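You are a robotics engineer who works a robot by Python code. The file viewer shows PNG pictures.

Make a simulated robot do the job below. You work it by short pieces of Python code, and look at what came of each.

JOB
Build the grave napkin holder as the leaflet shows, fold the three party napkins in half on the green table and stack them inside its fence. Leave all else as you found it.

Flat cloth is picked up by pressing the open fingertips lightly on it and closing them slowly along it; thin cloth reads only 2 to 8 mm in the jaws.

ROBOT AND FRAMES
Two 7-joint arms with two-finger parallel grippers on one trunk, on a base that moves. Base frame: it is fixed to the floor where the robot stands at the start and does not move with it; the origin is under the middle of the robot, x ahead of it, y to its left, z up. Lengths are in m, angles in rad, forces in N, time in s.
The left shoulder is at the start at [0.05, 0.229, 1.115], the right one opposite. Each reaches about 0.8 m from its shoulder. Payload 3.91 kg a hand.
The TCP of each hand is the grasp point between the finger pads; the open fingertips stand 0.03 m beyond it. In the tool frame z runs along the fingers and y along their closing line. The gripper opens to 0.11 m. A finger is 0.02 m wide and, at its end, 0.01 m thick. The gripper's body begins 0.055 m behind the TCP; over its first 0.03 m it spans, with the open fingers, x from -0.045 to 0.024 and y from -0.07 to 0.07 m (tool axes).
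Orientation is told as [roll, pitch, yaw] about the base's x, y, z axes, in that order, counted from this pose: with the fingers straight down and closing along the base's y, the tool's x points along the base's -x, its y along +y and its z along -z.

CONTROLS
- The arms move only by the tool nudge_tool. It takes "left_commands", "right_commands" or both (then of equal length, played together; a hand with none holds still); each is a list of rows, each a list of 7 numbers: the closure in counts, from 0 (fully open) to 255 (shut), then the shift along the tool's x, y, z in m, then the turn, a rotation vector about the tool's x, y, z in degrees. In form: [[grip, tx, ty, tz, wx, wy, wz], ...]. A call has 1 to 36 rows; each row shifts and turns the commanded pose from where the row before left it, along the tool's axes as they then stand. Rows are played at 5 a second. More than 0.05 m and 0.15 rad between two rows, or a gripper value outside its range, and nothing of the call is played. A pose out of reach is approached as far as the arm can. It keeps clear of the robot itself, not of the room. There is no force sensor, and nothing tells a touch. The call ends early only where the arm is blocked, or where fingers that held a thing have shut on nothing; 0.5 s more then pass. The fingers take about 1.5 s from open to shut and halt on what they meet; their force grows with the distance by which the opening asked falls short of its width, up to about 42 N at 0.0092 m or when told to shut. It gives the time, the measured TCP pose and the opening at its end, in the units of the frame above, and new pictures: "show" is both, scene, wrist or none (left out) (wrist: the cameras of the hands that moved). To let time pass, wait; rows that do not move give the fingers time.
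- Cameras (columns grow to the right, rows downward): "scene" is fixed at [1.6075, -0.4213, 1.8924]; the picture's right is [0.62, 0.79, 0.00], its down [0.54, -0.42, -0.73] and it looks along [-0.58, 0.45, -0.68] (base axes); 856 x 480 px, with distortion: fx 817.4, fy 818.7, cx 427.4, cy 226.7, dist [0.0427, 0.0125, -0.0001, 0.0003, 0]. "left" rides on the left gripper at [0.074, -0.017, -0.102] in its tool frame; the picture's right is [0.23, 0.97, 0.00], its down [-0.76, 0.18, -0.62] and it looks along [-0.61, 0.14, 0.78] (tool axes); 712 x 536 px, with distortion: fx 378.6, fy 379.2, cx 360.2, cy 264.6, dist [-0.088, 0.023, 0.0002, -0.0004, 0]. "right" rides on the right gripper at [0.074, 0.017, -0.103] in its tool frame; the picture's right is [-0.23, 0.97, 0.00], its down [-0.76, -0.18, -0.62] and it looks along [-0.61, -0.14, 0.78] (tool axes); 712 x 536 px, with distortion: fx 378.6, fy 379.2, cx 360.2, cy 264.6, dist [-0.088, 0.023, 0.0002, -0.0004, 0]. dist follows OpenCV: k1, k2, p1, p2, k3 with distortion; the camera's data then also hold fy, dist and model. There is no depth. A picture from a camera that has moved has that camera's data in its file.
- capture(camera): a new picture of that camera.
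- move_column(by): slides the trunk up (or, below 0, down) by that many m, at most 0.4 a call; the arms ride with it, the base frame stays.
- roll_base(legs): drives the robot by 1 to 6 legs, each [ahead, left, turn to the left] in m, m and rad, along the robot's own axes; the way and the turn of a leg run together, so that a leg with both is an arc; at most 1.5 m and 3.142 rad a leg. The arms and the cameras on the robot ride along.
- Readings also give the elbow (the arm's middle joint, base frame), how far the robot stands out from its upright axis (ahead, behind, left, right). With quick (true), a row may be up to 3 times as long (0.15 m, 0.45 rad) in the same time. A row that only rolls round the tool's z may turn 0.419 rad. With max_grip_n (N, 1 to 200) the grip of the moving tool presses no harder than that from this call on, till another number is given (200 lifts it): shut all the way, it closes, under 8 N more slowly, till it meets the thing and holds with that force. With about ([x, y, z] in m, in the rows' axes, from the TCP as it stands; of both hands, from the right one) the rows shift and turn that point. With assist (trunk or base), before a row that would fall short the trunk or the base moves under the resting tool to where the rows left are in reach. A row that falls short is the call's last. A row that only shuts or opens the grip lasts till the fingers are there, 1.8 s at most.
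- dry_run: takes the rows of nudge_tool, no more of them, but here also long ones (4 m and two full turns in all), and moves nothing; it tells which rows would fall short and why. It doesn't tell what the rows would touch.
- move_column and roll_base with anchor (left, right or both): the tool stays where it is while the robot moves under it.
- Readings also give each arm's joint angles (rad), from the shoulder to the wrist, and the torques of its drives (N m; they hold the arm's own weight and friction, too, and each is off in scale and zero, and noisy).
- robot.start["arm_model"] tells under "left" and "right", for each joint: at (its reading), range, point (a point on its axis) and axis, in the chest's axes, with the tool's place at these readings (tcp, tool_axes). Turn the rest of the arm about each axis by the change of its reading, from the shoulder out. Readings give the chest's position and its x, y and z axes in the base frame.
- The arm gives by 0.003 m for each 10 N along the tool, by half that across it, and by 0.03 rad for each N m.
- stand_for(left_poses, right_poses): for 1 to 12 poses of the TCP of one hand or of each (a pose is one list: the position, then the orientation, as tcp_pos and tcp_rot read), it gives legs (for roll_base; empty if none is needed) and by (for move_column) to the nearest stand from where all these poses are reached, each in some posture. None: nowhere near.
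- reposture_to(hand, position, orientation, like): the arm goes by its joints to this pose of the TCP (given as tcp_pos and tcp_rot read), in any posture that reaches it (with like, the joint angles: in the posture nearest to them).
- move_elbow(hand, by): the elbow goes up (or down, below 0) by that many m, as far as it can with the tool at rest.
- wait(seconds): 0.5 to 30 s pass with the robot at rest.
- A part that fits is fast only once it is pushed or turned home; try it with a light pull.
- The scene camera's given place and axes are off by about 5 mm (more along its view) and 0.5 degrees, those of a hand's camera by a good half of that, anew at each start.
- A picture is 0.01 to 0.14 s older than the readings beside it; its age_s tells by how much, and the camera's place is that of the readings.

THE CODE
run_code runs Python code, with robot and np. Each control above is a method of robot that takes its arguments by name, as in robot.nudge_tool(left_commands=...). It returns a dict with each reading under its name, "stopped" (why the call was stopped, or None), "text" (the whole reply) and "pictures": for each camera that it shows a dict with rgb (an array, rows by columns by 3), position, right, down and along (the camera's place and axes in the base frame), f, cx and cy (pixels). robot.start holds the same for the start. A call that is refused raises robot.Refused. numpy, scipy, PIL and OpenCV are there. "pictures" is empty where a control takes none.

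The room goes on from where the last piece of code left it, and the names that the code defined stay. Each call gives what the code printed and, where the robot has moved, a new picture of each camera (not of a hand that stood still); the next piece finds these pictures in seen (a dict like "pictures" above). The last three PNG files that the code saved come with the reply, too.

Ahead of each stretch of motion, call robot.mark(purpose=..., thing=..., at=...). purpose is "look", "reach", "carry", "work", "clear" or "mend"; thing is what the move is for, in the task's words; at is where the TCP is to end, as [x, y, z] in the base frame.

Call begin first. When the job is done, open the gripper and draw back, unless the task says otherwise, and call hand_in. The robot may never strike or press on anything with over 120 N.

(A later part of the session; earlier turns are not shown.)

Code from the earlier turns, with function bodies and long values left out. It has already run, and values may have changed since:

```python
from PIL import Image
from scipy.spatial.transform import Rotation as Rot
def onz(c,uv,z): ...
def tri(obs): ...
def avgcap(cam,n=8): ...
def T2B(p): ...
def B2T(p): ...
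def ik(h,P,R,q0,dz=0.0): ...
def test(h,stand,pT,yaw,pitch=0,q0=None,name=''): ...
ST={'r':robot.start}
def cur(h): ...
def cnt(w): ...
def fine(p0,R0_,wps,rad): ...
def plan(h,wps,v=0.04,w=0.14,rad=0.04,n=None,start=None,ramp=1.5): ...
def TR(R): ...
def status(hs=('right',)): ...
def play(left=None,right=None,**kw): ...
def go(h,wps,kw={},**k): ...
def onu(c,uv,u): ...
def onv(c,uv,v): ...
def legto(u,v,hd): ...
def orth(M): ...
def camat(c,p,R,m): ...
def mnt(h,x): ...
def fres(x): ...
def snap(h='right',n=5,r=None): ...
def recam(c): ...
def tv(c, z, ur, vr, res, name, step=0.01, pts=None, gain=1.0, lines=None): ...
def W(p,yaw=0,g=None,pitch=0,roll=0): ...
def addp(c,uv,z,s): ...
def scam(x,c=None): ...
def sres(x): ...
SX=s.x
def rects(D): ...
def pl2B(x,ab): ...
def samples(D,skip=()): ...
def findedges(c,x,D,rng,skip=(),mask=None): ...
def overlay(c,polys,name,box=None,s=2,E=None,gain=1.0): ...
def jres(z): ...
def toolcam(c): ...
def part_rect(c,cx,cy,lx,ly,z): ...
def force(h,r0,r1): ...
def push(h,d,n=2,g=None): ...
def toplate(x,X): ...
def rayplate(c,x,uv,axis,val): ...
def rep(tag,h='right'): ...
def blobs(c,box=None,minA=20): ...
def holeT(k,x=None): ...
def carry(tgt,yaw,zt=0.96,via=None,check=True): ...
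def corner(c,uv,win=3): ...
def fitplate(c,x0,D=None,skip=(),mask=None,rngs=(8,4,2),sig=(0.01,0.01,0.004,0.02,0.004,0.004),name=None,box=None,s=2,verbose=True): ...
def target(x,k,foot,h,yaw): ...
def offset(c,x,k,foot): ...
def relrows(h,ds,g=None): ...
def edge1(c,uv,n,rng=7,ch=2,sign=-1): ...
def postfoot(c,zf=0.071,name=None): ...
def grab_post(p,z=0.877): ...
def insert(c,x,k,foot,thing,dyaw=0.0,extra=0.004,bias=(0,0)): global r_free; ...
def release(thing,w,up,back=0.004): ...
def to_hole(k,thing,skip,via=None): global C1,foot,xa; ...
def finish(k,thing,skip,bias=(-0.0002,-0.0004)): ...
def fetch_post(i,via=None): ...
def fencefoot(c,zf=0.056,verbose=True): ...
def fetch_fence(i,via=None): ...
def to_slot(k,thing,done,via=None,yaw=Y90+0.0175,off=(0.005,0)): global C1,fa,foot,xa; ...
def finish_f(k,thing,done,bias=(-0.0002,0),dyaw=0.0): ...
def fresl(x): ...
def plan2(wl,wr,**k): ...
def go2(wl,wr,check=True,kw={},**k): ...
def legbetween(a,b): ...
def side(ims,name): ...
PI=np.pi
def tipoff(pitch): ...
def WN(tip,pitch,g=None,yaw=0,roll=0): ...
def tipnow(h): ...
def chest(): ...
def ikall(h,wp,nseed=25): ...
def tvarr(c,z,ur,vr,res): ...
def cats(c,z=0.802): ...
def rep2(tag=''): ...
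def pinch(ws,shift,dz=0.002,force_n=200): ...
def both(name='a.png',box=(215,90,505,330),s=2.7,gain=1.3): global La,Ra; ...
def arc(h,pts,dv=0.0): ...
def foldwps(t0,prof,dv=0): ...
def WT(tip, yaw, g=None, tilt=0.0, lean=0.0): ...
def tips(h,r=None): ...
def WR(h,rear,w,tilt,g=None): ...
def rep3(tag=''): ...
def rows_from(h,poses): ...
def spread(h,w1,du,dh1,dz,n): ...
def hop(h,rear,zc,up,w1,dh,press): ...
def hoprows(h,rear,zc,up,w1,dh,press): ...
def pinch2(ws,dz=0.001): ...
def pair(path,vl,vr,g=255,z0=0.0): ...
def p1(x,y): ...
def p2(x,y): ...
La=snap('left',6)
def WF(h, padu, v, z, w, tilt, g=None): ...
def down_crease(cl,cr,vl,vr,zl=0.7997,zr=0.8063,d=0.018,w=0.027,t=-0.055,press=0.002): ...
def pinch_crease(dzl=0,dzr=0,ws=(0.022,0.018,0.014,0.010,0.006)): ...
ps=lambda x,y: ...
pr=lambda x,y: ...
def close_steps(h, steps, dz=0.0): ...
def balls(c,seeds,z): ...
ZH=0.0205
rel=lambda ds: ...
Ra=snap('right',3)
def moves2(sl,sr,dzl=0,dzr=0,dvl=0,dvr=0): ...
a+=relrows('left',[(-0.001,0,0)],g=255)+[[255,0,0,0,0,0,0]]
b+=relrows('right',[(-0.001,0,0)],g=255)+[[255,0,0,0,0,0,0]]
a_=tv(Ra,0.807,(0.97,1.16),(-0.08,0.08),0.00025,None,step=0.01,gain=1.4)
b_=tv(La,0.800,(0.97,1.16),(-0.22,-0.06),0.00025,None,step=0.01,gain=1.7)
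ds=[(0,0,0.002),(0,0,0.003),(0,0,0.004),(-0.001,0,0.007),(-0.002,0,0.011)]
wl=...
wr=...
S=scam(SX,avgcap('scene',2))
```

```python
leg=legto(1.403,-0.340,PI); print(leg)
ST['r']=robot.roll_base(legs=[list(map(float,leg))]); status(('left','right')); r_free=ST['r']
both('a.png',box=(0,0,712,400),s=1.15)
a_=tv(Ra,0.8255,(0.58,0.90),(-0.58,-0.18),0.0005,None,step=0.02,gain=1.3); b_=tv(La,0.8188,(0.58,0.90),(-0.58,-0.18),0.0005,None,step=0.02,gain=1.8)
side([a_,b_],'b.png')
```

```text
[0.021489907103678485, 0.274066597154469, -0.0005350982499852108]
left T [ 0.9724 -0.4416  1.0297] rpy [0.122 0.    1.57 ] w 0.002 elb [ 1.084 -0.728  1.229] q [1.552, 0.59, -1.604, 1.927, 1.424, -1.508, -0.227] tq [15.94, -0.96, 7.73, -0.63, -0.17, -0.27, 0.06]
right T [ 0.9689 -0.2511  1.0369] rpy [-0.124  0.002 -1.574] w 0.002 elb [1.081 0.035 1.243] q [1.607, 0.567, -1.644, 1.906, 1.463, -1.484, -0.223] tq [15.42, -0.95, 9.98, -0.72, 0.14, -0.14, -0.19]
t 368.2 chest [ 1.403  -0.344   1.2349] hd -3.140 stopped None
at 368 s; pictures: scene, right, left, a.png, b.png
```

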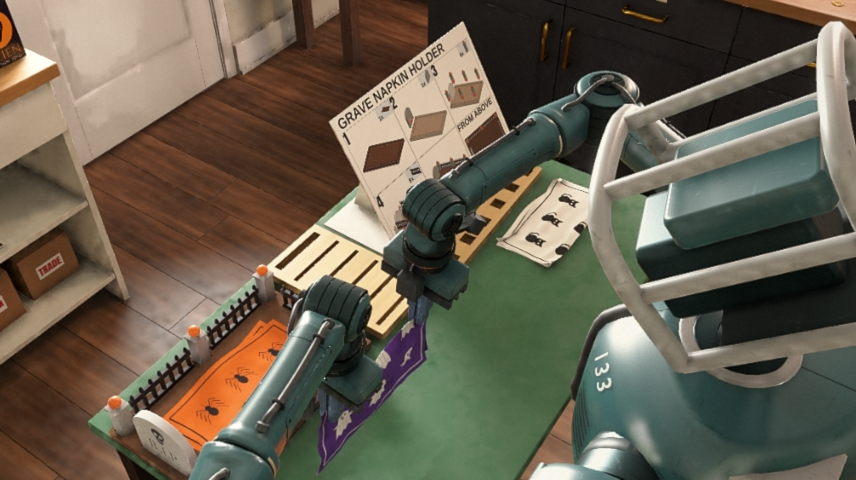

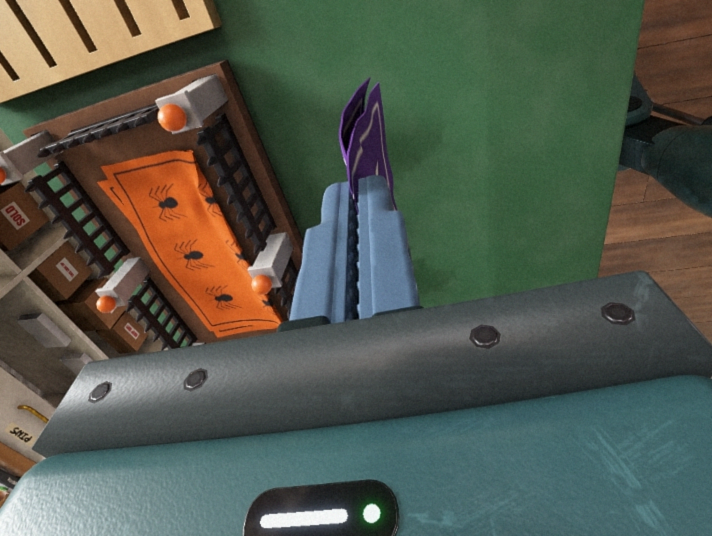

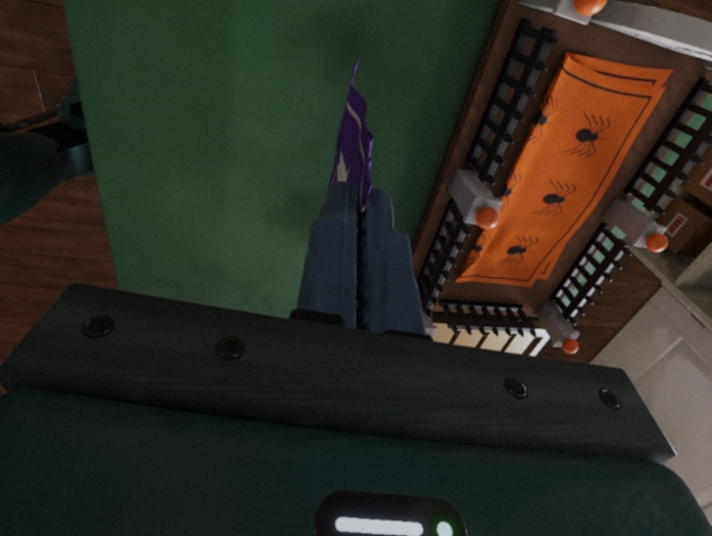

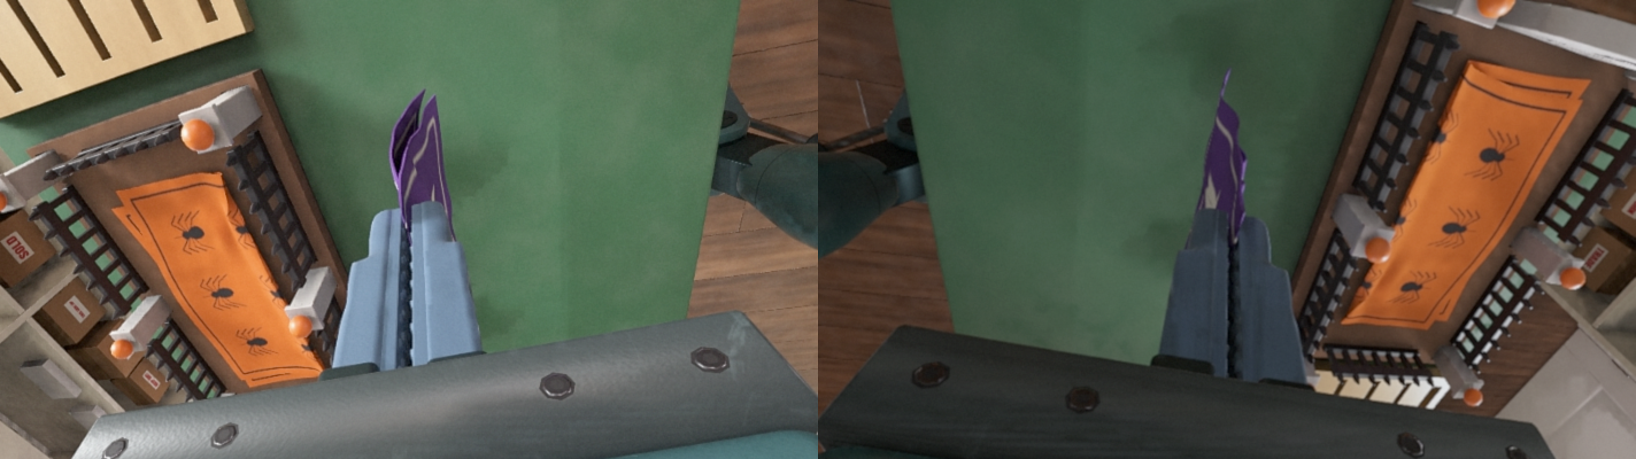

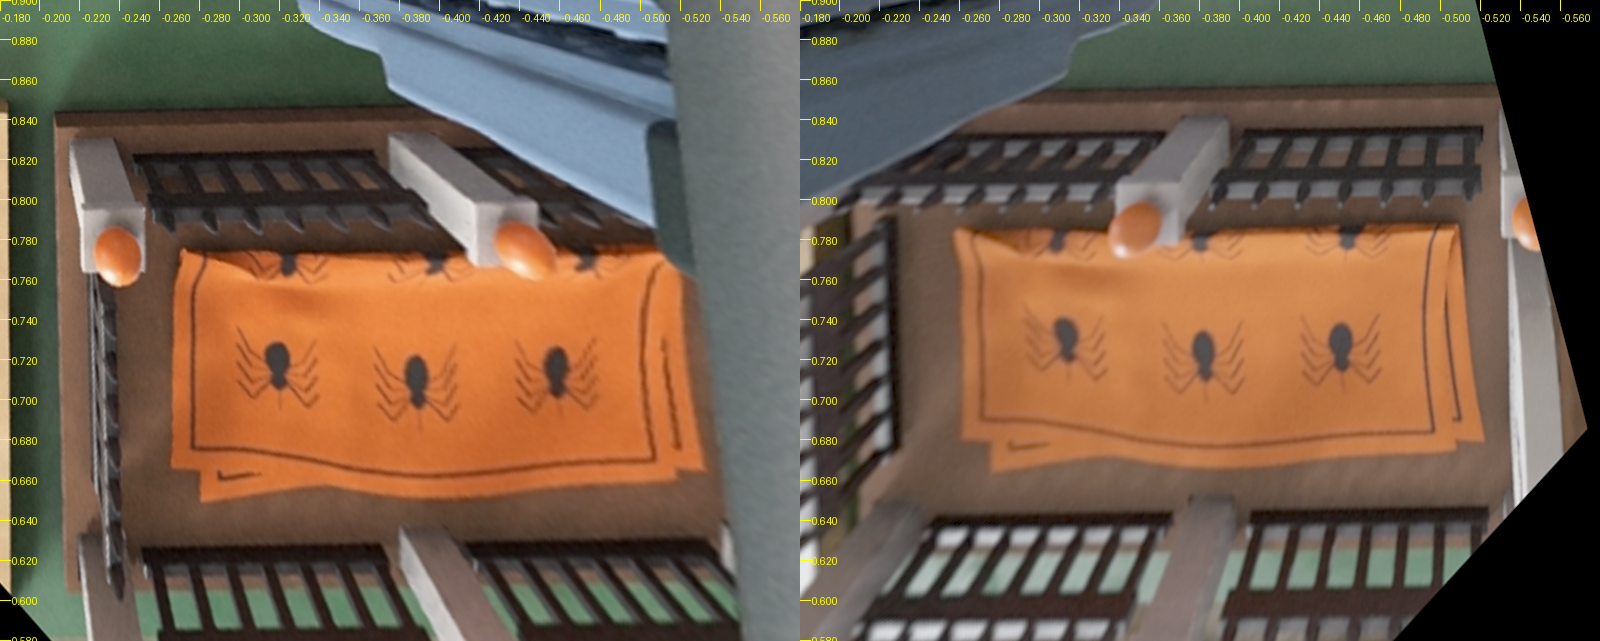

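```python
VL,VR=-0.4855,-0.2945
pathA=[(0.92,0.228,-0.25),(0.78,0.226,-0.55),(0.69,0.205,-0.72),(0.678,0.135,-0.72)]
pathB=[(0.673,0.117,-0.72),(0.698,0.097,-0.65),(0.726,0.07,-0.5),(0.754,0.043,-0.32)]
pathC=[(0.771,0.029,-0.24),(0.779,0.021,-0.18)]
wl,wr=pair(pathA+pathB+pathC,VL,VR,z0=ZH)
a,b=plan2(wl,wr,v=0.03,w=0.14,rad=0.02); t=robot.dry_run(left_commands=a[:36],right_commands=b[:36])['text']; print(len(a),t); assert 'every row' in t
wl,wr=pair(pathA,VL,VR,z0=ZH)
go2(wl,wr,v=0.024,w=0.12,rad=0.035,ramp=3); rep3('over')
both('a.png',box=(130,0,580,330),s=1.8)
S=scam(SX,avgcap('scene',2)); Image.fromarray(S['rgb']).crop((80,220,420,480)).resize((1360,1040),Image.BICUBIC).save('c.png')
```

```text
19 every row is in reach
18 every row is in reach
over left front [ 0.6774 -0.4859  0.9557] rear [ 0.6864 -0.4859  0.9478] F [11.6 -4.6 10.3] w 0.002
over right front [ 0.6724 -0.2949  0.9636] rear [ 0.6814 -0.2949  0.9557] F [4.6 2.9 7.4] w 0.002
  t 372.4 None
at 373 s; pictures: scene, right, left, a.png, c.png
```

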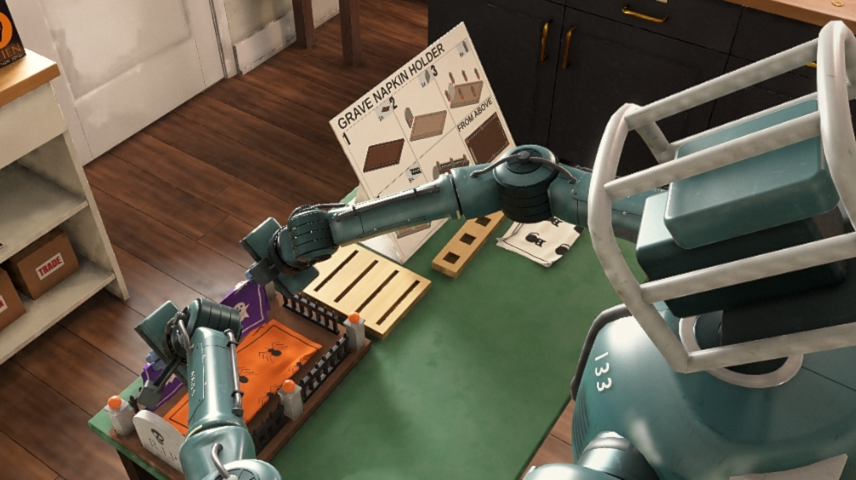

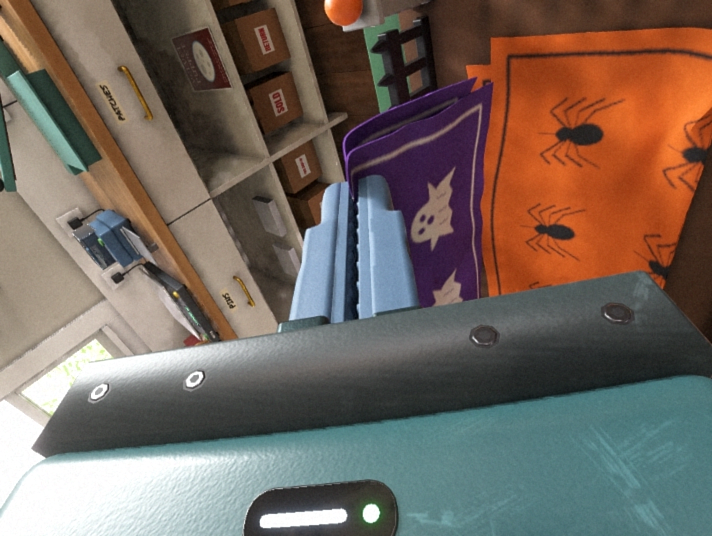

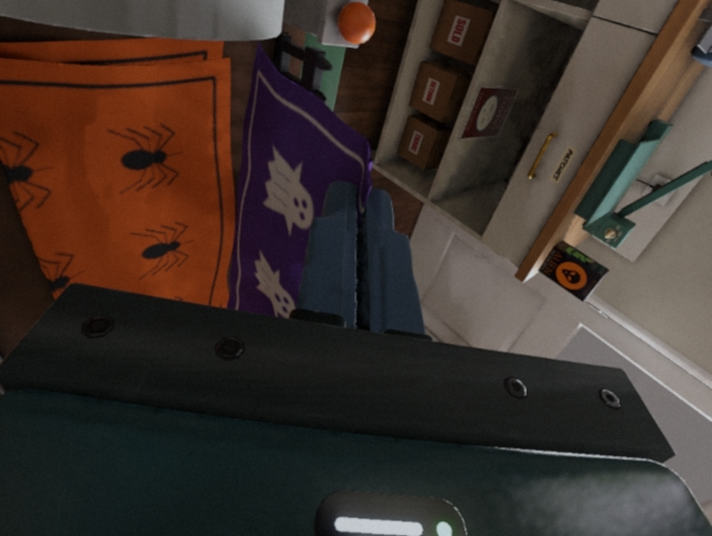

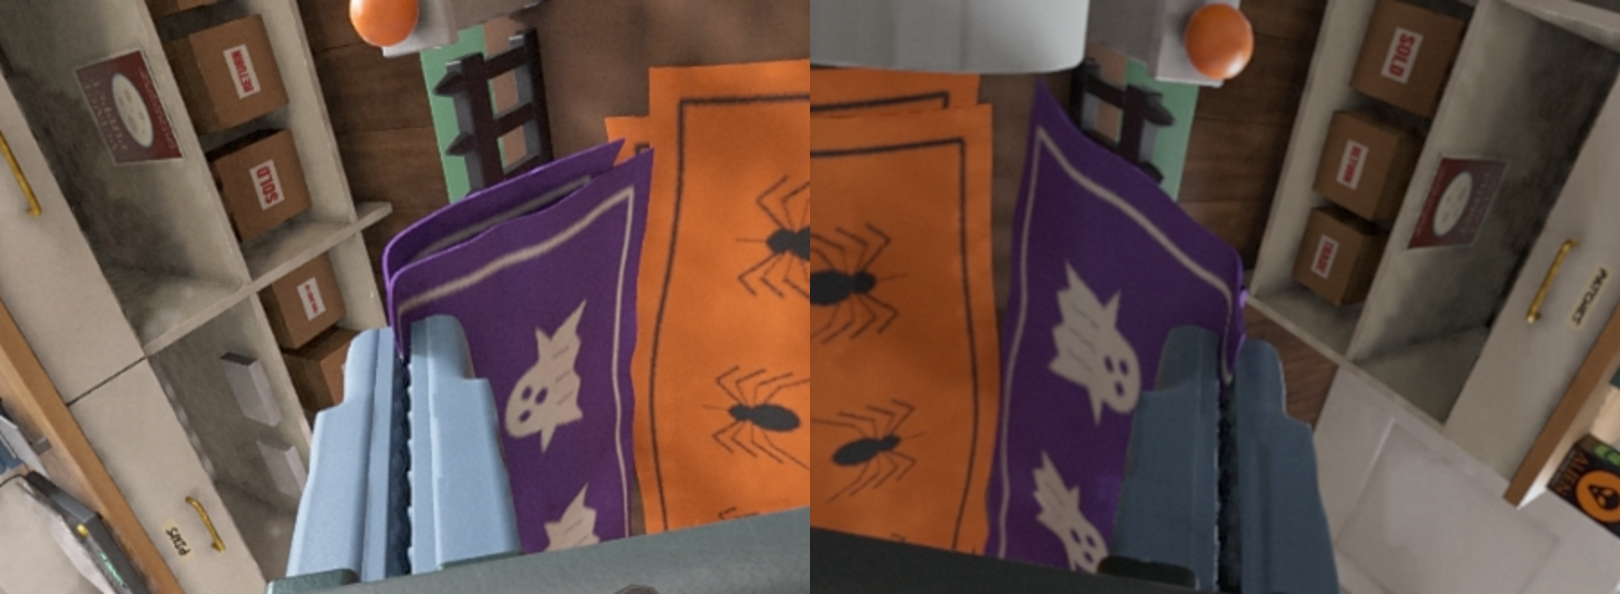

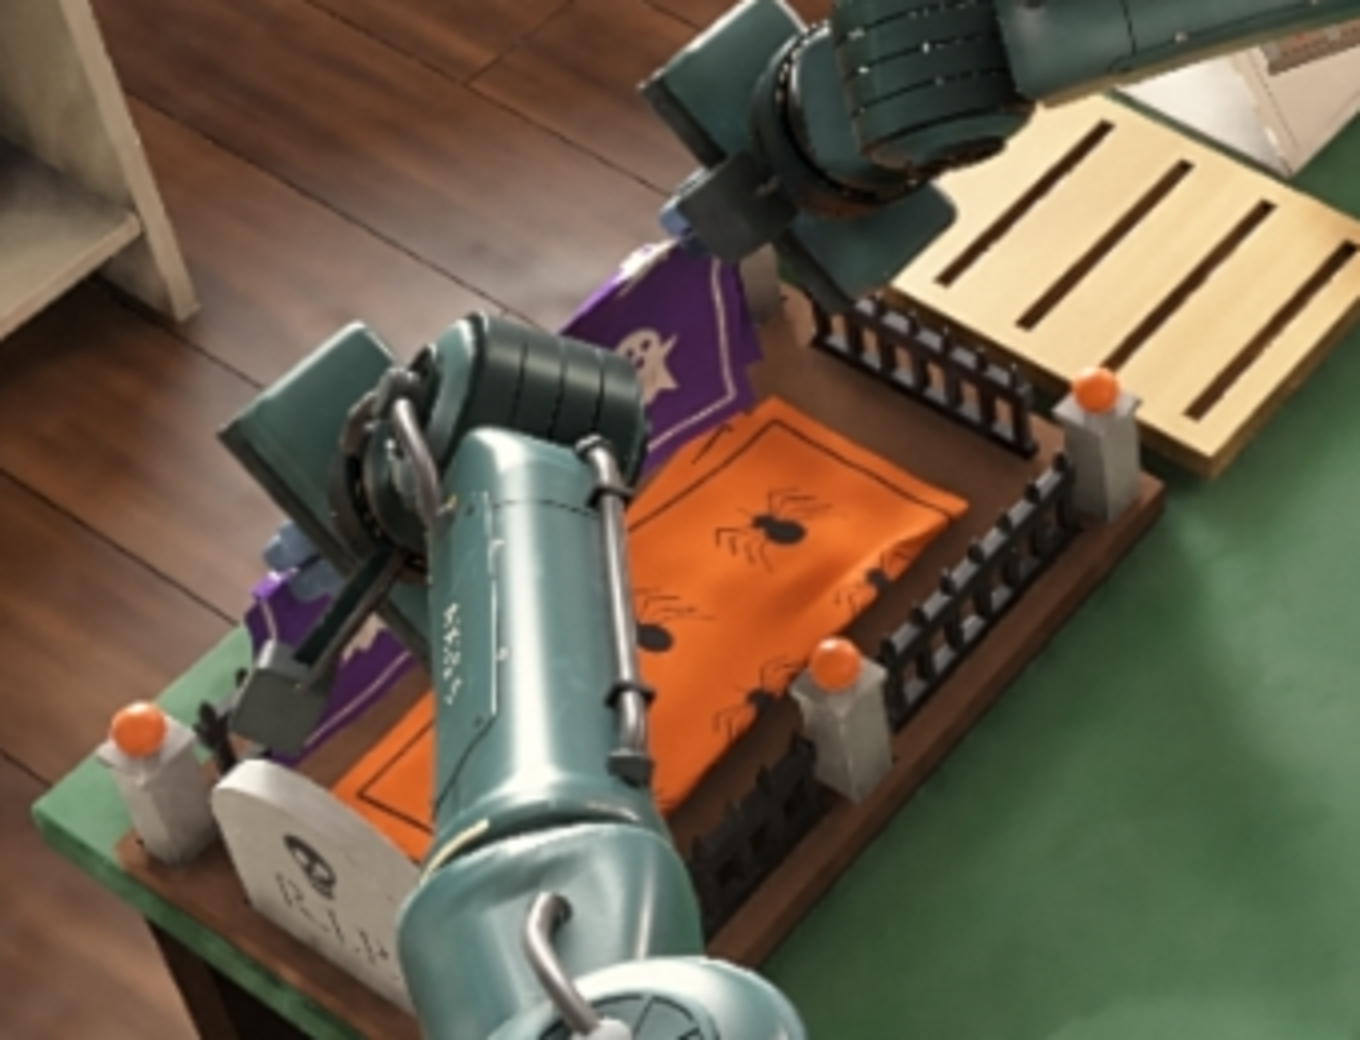

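```python
S2=dict(S); S2['position']=S['position']-T2B([0.011,0.0,0])
for n,a,c,b in [('right bottom corner',(267.9,320.9),Ra,(493,82)),('right top corner',(270.1,308.4),Ra,(476,77)),('left corner',(150.9,410.1),La,(258,45)),('orange top corner',(273.4,319),Ra,(491,37))]:
    X,e=tri([(S2,a),(c,b)]); print(n,np.round(B2T(X),4),e)
for z in (0.835,0.845,0.855): print(z,np.round(B2T(onz(La,[(258,45),(243,120),(235,240),(228,305)],z)),4).tolist())
print('orange edge L',np.round(B2T(onz(La,[(231,58),(233,150),(233,240),(226,305)],0.8195)),4).tolist())
print('orange edge R',np.round(B2T(onz(Ra,[(491,37),(484,150),(484,250),(488,295)],0.8265)),4).tolist())
for z in (0.845,0.855): print(z,np.round(B2T(onz(Ra,[(493,82),(484,150),(483,250),(483,295)],z)),4).tolist())
```

```text
right bottom corner [ 0.6799 -0.2854  0.8437] [0.0011, 0.0011]
right top corner [ 0.6811 -0.2761  0.8668] [0.0002, 0.0002]
left corner [ 0.689  -0.5296  0.8836] [0.003, 0.003]
orange top corner [ 0.6713 -0.2662  0.8251] [0.0015, 0.0015]
0.835 [[0.664, -0.5178, 0.835], [0.6701, -0.4756, 0.835], [0.6717, -0.3861, 0.835], [0.6762, -0.3197, 0.835]]
0.845 [[0.6696, -0.5198, 0.845], [0.6755, -0.4796, 0.845], [0.677, -0.3945, 0.845], [0.6812, -0.3314, 0.845]]
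0.855 [[0.6753, -0.5219, 0.855], [0.6809, -0.4837, 0.855], [0.6823, -0.4029, 0.855], [0.6863, -0.343, 0.855]]
orange edge L [[0.6718, -0.5065, 0.8195], [0.6679, -0.4491, 0.8195], [0.6653, -0.3735, 0.8195], [0.6702, -0.3027, 0.8195]]
orange edge R [[0.6703, -0.2664, 0.8265], [0.6625, -0.3354, 0.8265], [0.6591, -0.4222, 0.8265], [0.6615, -0.4725, 0.8265]]
0.845 [[0.6793, -0.2854, 0.845], [0.672, -0.326, 0.845], [0.6681, -0.4059, 0.845], [0.6667, -0.4538, 0.845]]
0.855 [[0.6841, -0.2823, 0.855], [0.6772, -0.3209, 0.855], [0.6735, -0.3969, 0.855], [0.6721, -0.4425, 0.855]]
at 373 s; pictures: none, as the robot has not moved
```

```python
pl=[(0.678,0.118,-0.72),(0.686,0.104,-0.7),(0.70,0.09,-0.66),(0.726,0.065,-0.52),(0.752,0.041,-0.33)]
pr_=[(0.675,0.122,-0.72),(0.684,0.108,-0.7),(0.686,0.093,-0.69),(0.710,0.066,-0.55),(0.739,0.041,-0.36)]
wl,_=pair(pl,VL,VR,z0=ZH); _,wr=pair(pr_,VL,VR,z0=ZH)
def sync(h,wps,ns):
    p,R=cur(h); out=[]
    for (p1,R1,g),n in zip(wps,ns):
        rv=Rot.from_matrix(R.T@R1).as_rotvec()
        for k in range(1,n+1): out.append((p+(p1-p)*k/n,R@Rot.from_rotvec(rv*k/n).as_matrix(),g))
        p,R=p1,R1
    return rows_from(h,out)
ns=[2,2,2,3,3]; a,b=sync('left',wl,ns),sync('right',wr,ns)
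t=robot.dry_run(left_commands=a,right_commands=b)['text']; print(t); assert 'every row' in t
play(left=a,right=b); rep3('lay')
both('a.png',box=(130,0,580,330),s=1.8)
a_=tv(Ra,0.8285,(0.61,0.85),(-0.42,-0.20),0.0003,None,step=0.02,gain=1.4); b_=tv(La,0.8218,(0.61,0.85),(-0.58,-0.36),0.0003,None,step=0.02,gain=1.9)
side([a_,b_],'b.png')
S=scam(SX,avgcap('scene',2)); Image.fromarray(S['rgb']).crop((80,220,420,480)).resize((1360,1040),Image.BICUBIC).save('c.png')
```

```text
every row is in reach
lay left front [ 0.7503 -0.4852  0.8609] rear [ 0.7616 -0.4852  0.857 ] F [ 5.1 -2.8  8. ] w 0.002
lay right front [ 0.734  -0.2943  0.8677] rear [ 0.7452 -0.2943  0.8635] F [8.  3.4 9.9] w 0.002
  t 375.9 None
at 376 s; pictures: scene, right, left, a.png, b.png, c.png
```

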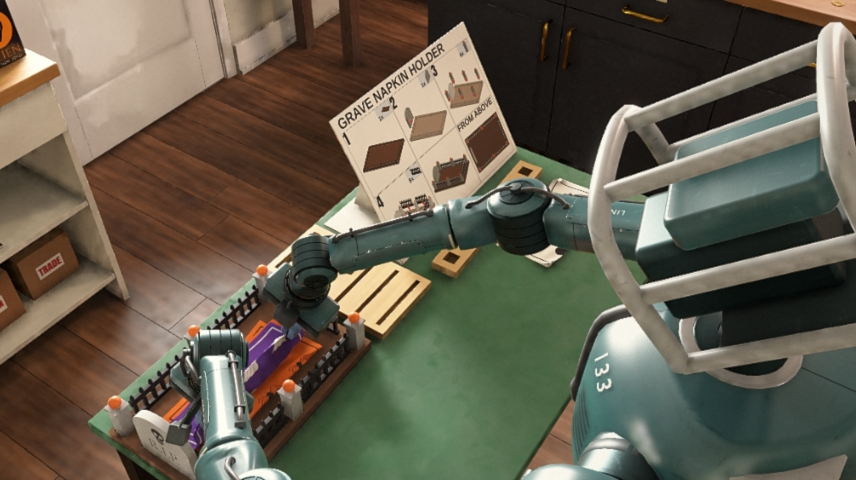

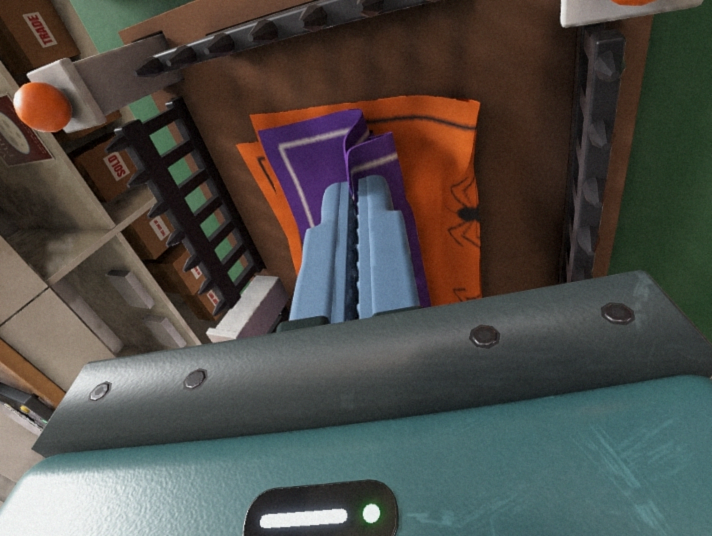

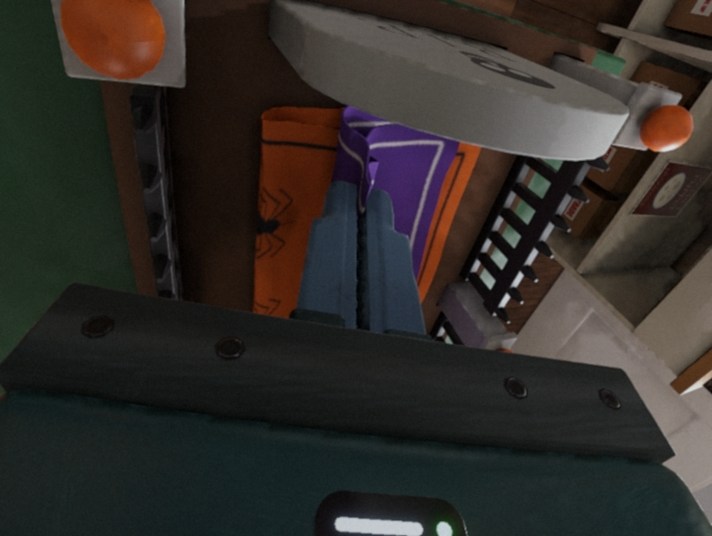

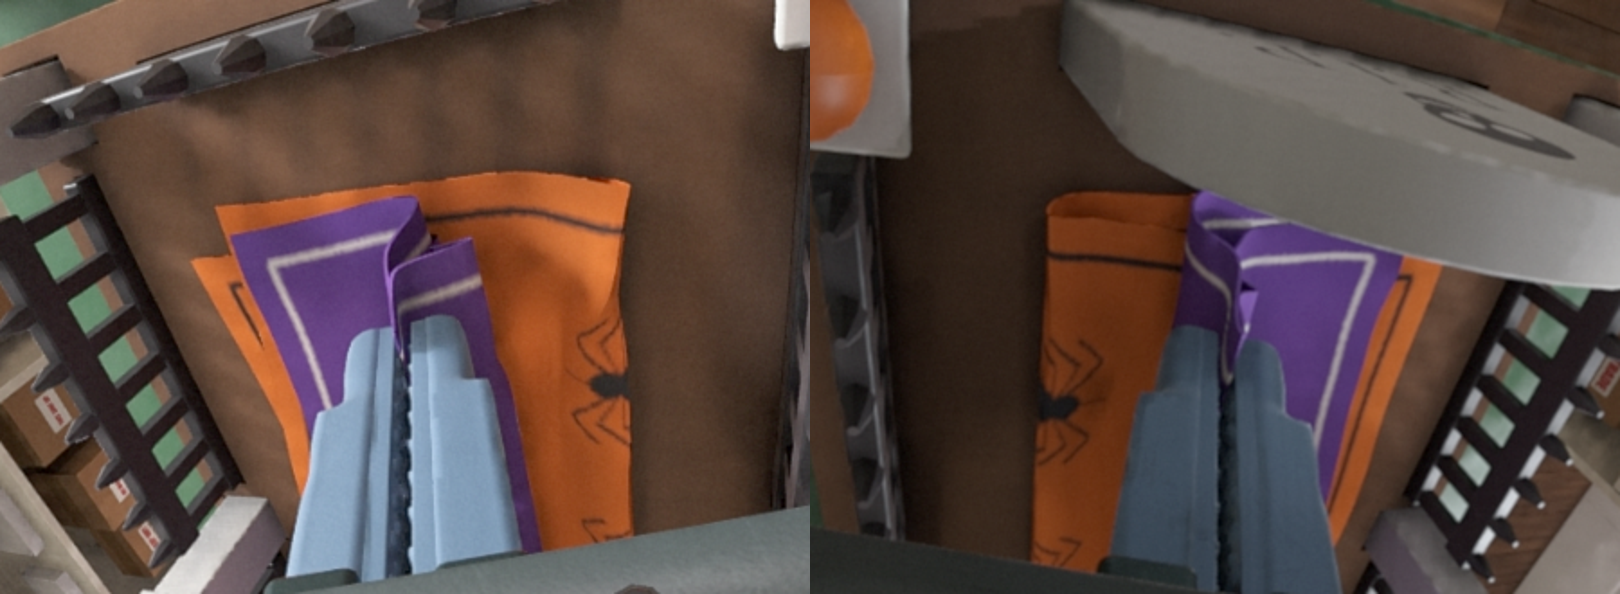

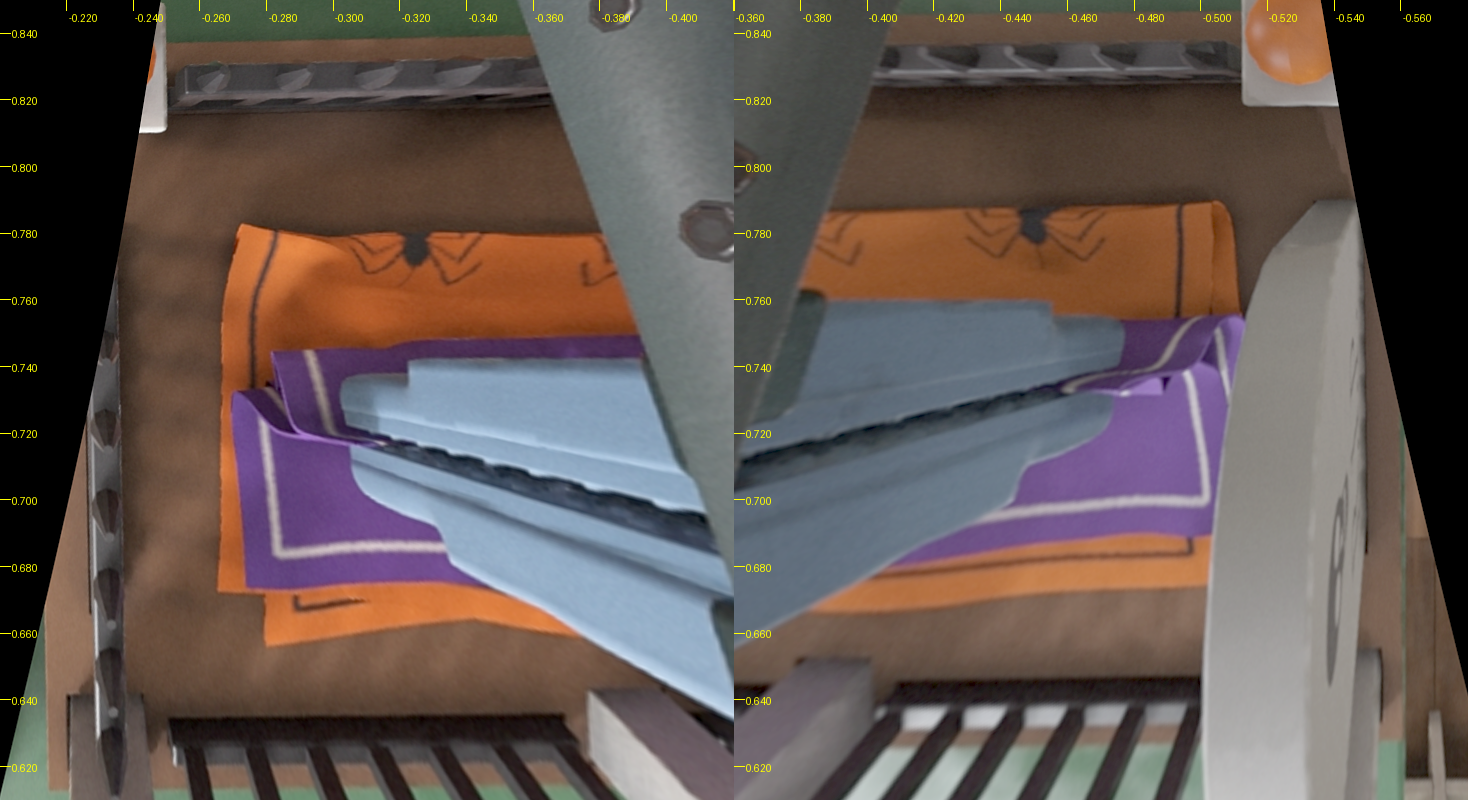

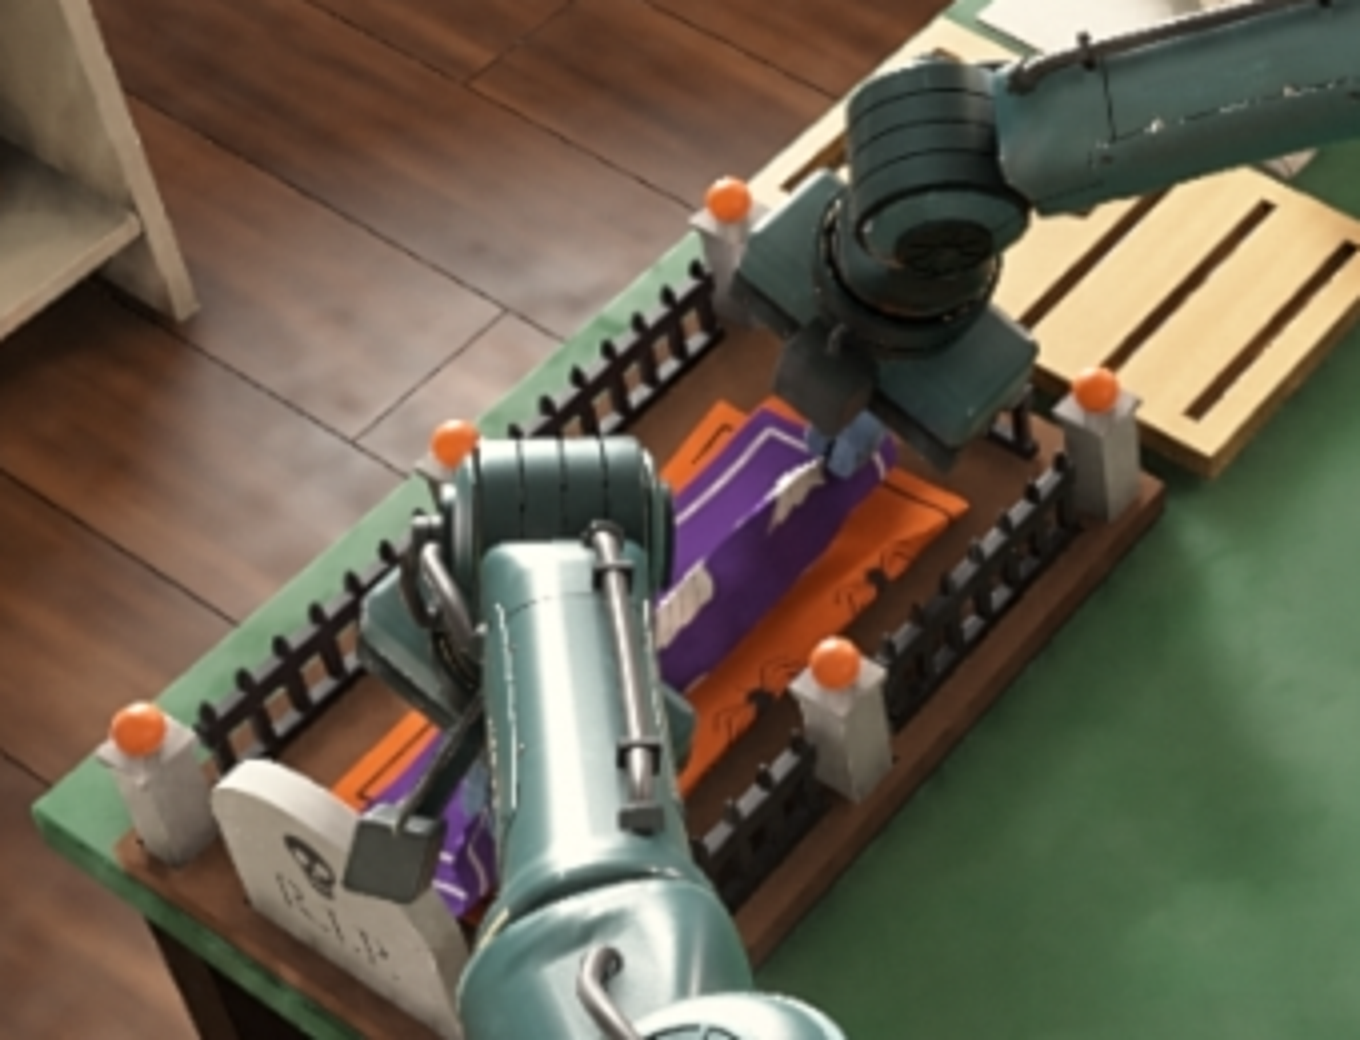

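```python
wl,_=pair([(0.770,0.028,-0.24),(0.780,0.021,-0.18)],VL,VR,z0=ZH); _,wr=pair([(0.755,0.029,-0.28),(0.765,0.022,-0.22)],VL,VR,z0=ZH)
go2(wl,wr,v=0.012,w=0.1,rad=0.008); rep3('laid')
robot.mark(purpose='clear',thing='folded purple party napkin',at=list(map(float,T2B([0.785,-0.2945,0.965]))))
gl=gr=cnt(0.014)
play(left=[[gl,0,0,0,0,0,0]],right=[[gr,0,0,0,0,0,0]])
wl,_=pair([(0.780,0.055,-0.18),(0.782,0.115,-0.18)],VL,VR,g=gl,z0=ZH); _,wr=pair([(0.768,0.055,-0.2),(0.78,0.115,-0.18)],VL,VR,g=gr,z0=ZH)
go2(wl,wr,v=0.02,w=0.1,rad=0.008); rep3('up')
both('a.png',box=(130,0,580,330),s=1.8)
a_=tv(Ra,0.8285,(0.61,0.85),(-0.44,-0.22),0.0003,None,step=0.02,gain=1.4); b_=tv(La,0.8218,(0.61,0.85),(-0.58,-0.36),0.0003,None,step=0.02,gain=1.9)
side([a_,b_],'b.png')
S=scam(SX,avgcap('scene',2)); Image.fromarray(S['rgb']).crop((80,220,420,480)).resize((1360,1040),Image.BICUBIC).save('c.png')
```

```text
4 every row is in reach
laid left front [ 0.7777 -0.4854  0.8403] rear [ 0.7895 -0.4854  0.8381] F [12.3 -5.4 12.5] w 0.002
laid right front [ 0.7592 -0.2945  0.8483] rear [ 0.7709 -0.2945  0.8456] F [-2.6 -0.8  5.2] w 0.002
  t 377.2 None
7 every row is in reach
up left front [ 0.7739 -0.4861  0.9355] rear [ 0.7978 -0.4861  0.9312] F [ 3.3 -2.   7.2] w 0.0142
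up right front [ 0.7681 -0.2948  0.942 ] rear [ 0.7915 -0.2949  0.9375] F [ 5.9  3.1 11. ] w 0.0139
  t 379.8 None
at 380 s; pictures: scene, right, left, a.png, b.png, c.png
```

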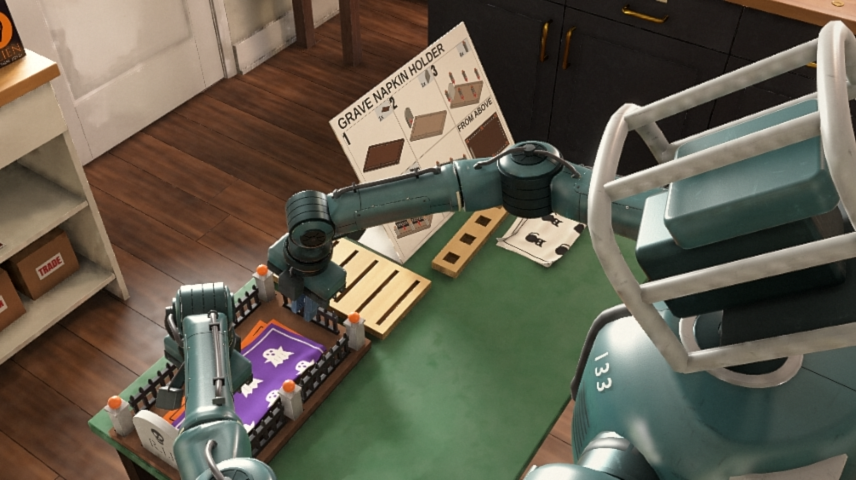

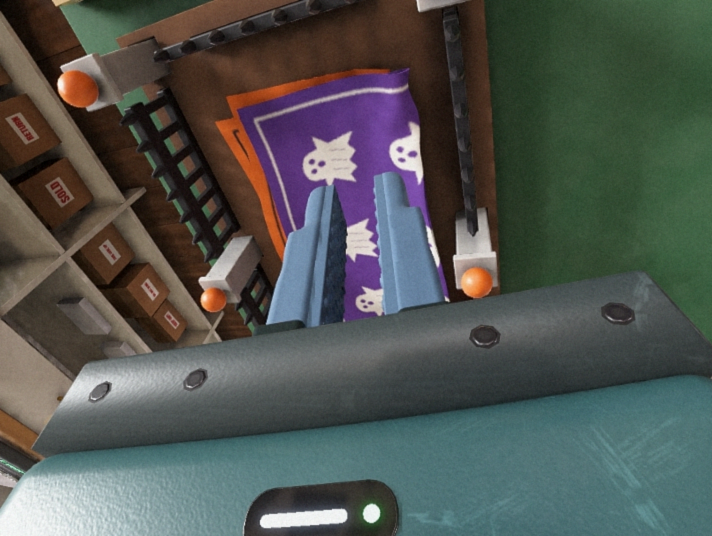

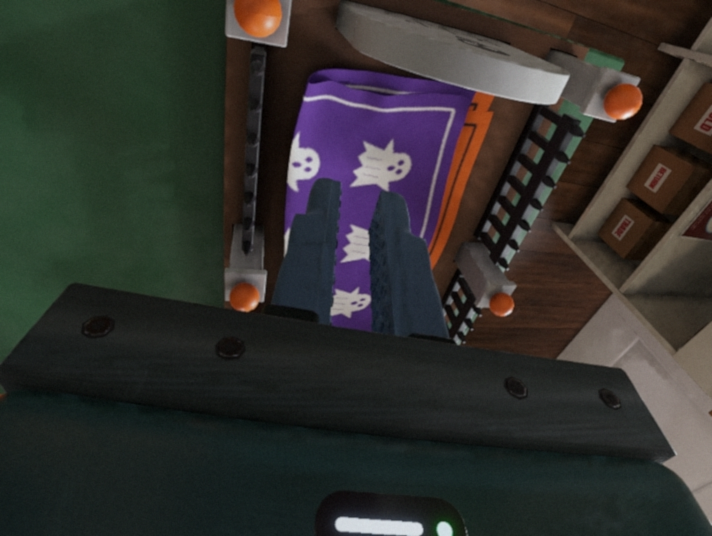

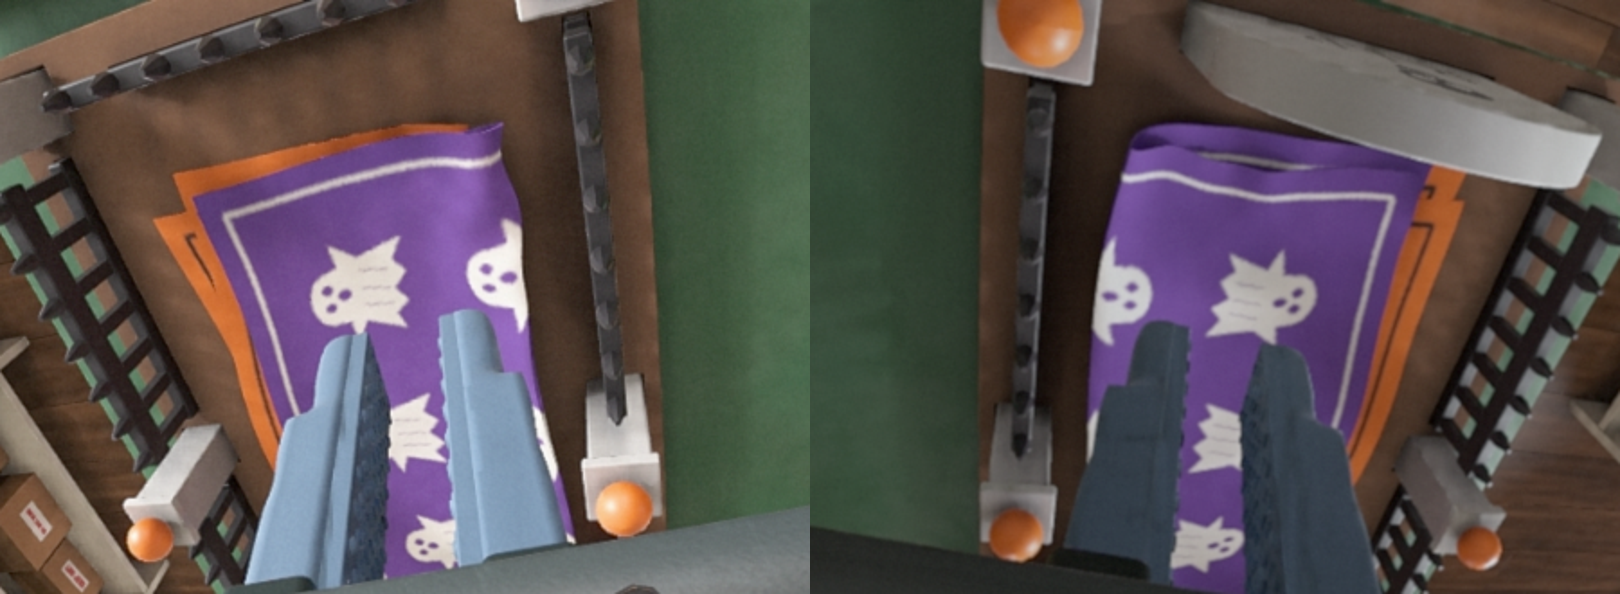

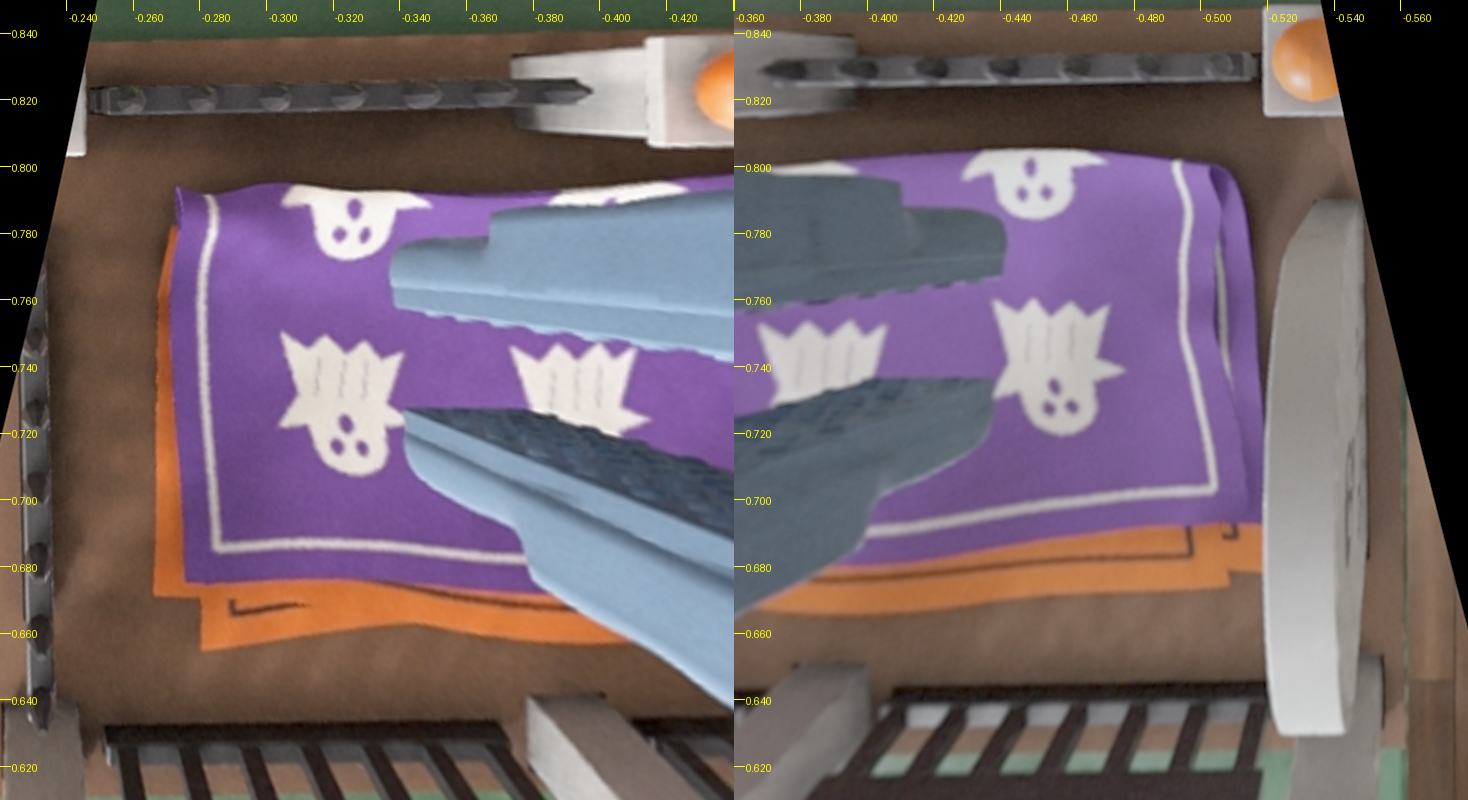

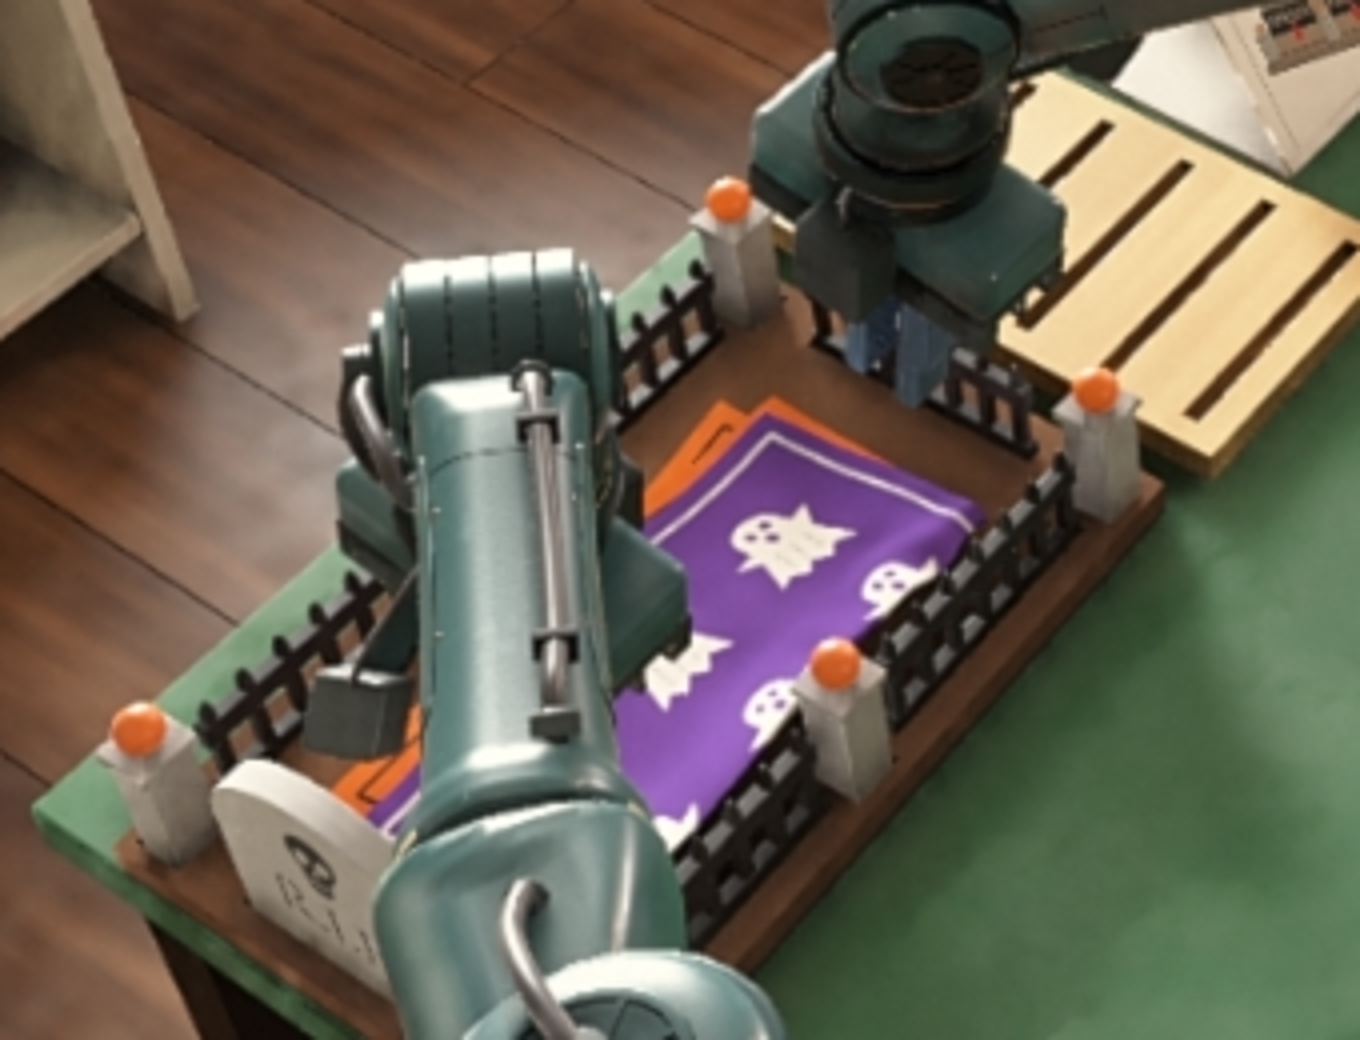

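```python
robot.mark(purpose='reach',thing='folded white party napkin',at=list(map(float,T2B([1.0,0.35,0.836]))))
g3=cnt(0.028)
wr=[WT((0.89,-0.27,0.94),PI/2,g3,tilt=-0.12),WT((0.955,-0.245,0.872),PI/2,g3,tilt=-0.035)]
wl=[WT((0.894,-0.462,0.933),-PI/2,g3,tilt=-0.12),WT((0.959,-0.443,0.865),-PI/2,g3,tilt=-0.035)]
go2(wl,wr,v=0.032,w=0.12,rad=0.03); rep3('back')
leg=legto(1.428,0.252,PI); print(leg)
ST['r']=robot.roll_base(legs=[list(map(float,leg))]); status(('left','right')); r_free=ST['r']
S=scam(SX,avgcap('scene',4)); Image.fromarray(S['rgb']).crop((80,240,400,480)).resize((1280,960),Image.BICUBIC).save('c.png')
both('a.png',box=(130,20,580,350),s=1.8)
a_=tv(Ra,0.807,(0.86,1.05),(0.24,0.40),0.00025,None,step=0.01,gain=1.2); b_=tv(La,0.800,(0.86,1.05),(0.11,0.27),0.00025,None,step=0.01,gain=1.5)
side([a_,b_],'b.png')
```

```text
8 every row is in reach
back left front [ 0.9399 -0.443   0.864 ] rear [ 0.978  -0.4431  0.8625] F [ 3.1 -1.9  2.2] w 0.0281
back right front [ 0.9374 -0.2451  0.8731] rear [ 0.9755 -0.2453  0.8721] F [2.5 1.4 2.9] w 0.0281
  t 381.8 None
[-0.02529415396456233, -0.5960484662780355, 0.0009204909693636409]
left T [0.9868 0.1753 0.8931] rpy [0.04  0.    1.565] w 0.0281 elb [ 1.111 -0.093  1.155] q [1.293, 0.524, -1.695, 1.702, 1.253, -1.333, -0.34] tq [15.81, 0.35, 7.35, 0.16, -0.07, -0.18, 0.03]
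right T [0.9836 0.3733 0.9029] rpy [-0.026  0.    -1.579] w 0.0281 elb [1.11  0.639 1.165] q [1.332, 0.515, -1.709, 1.686, 1.304, -1.337, -0.349] tq [16.37, -1.23, 9.32, -0.1, 0.34, -0.2, -0.19]
t 387.7 chest [1.4286 0.2733 1.234 ] hd -3.148 stopped None
at 388 s; pictures: scene, right, left, c.png, a.png, b.png
```

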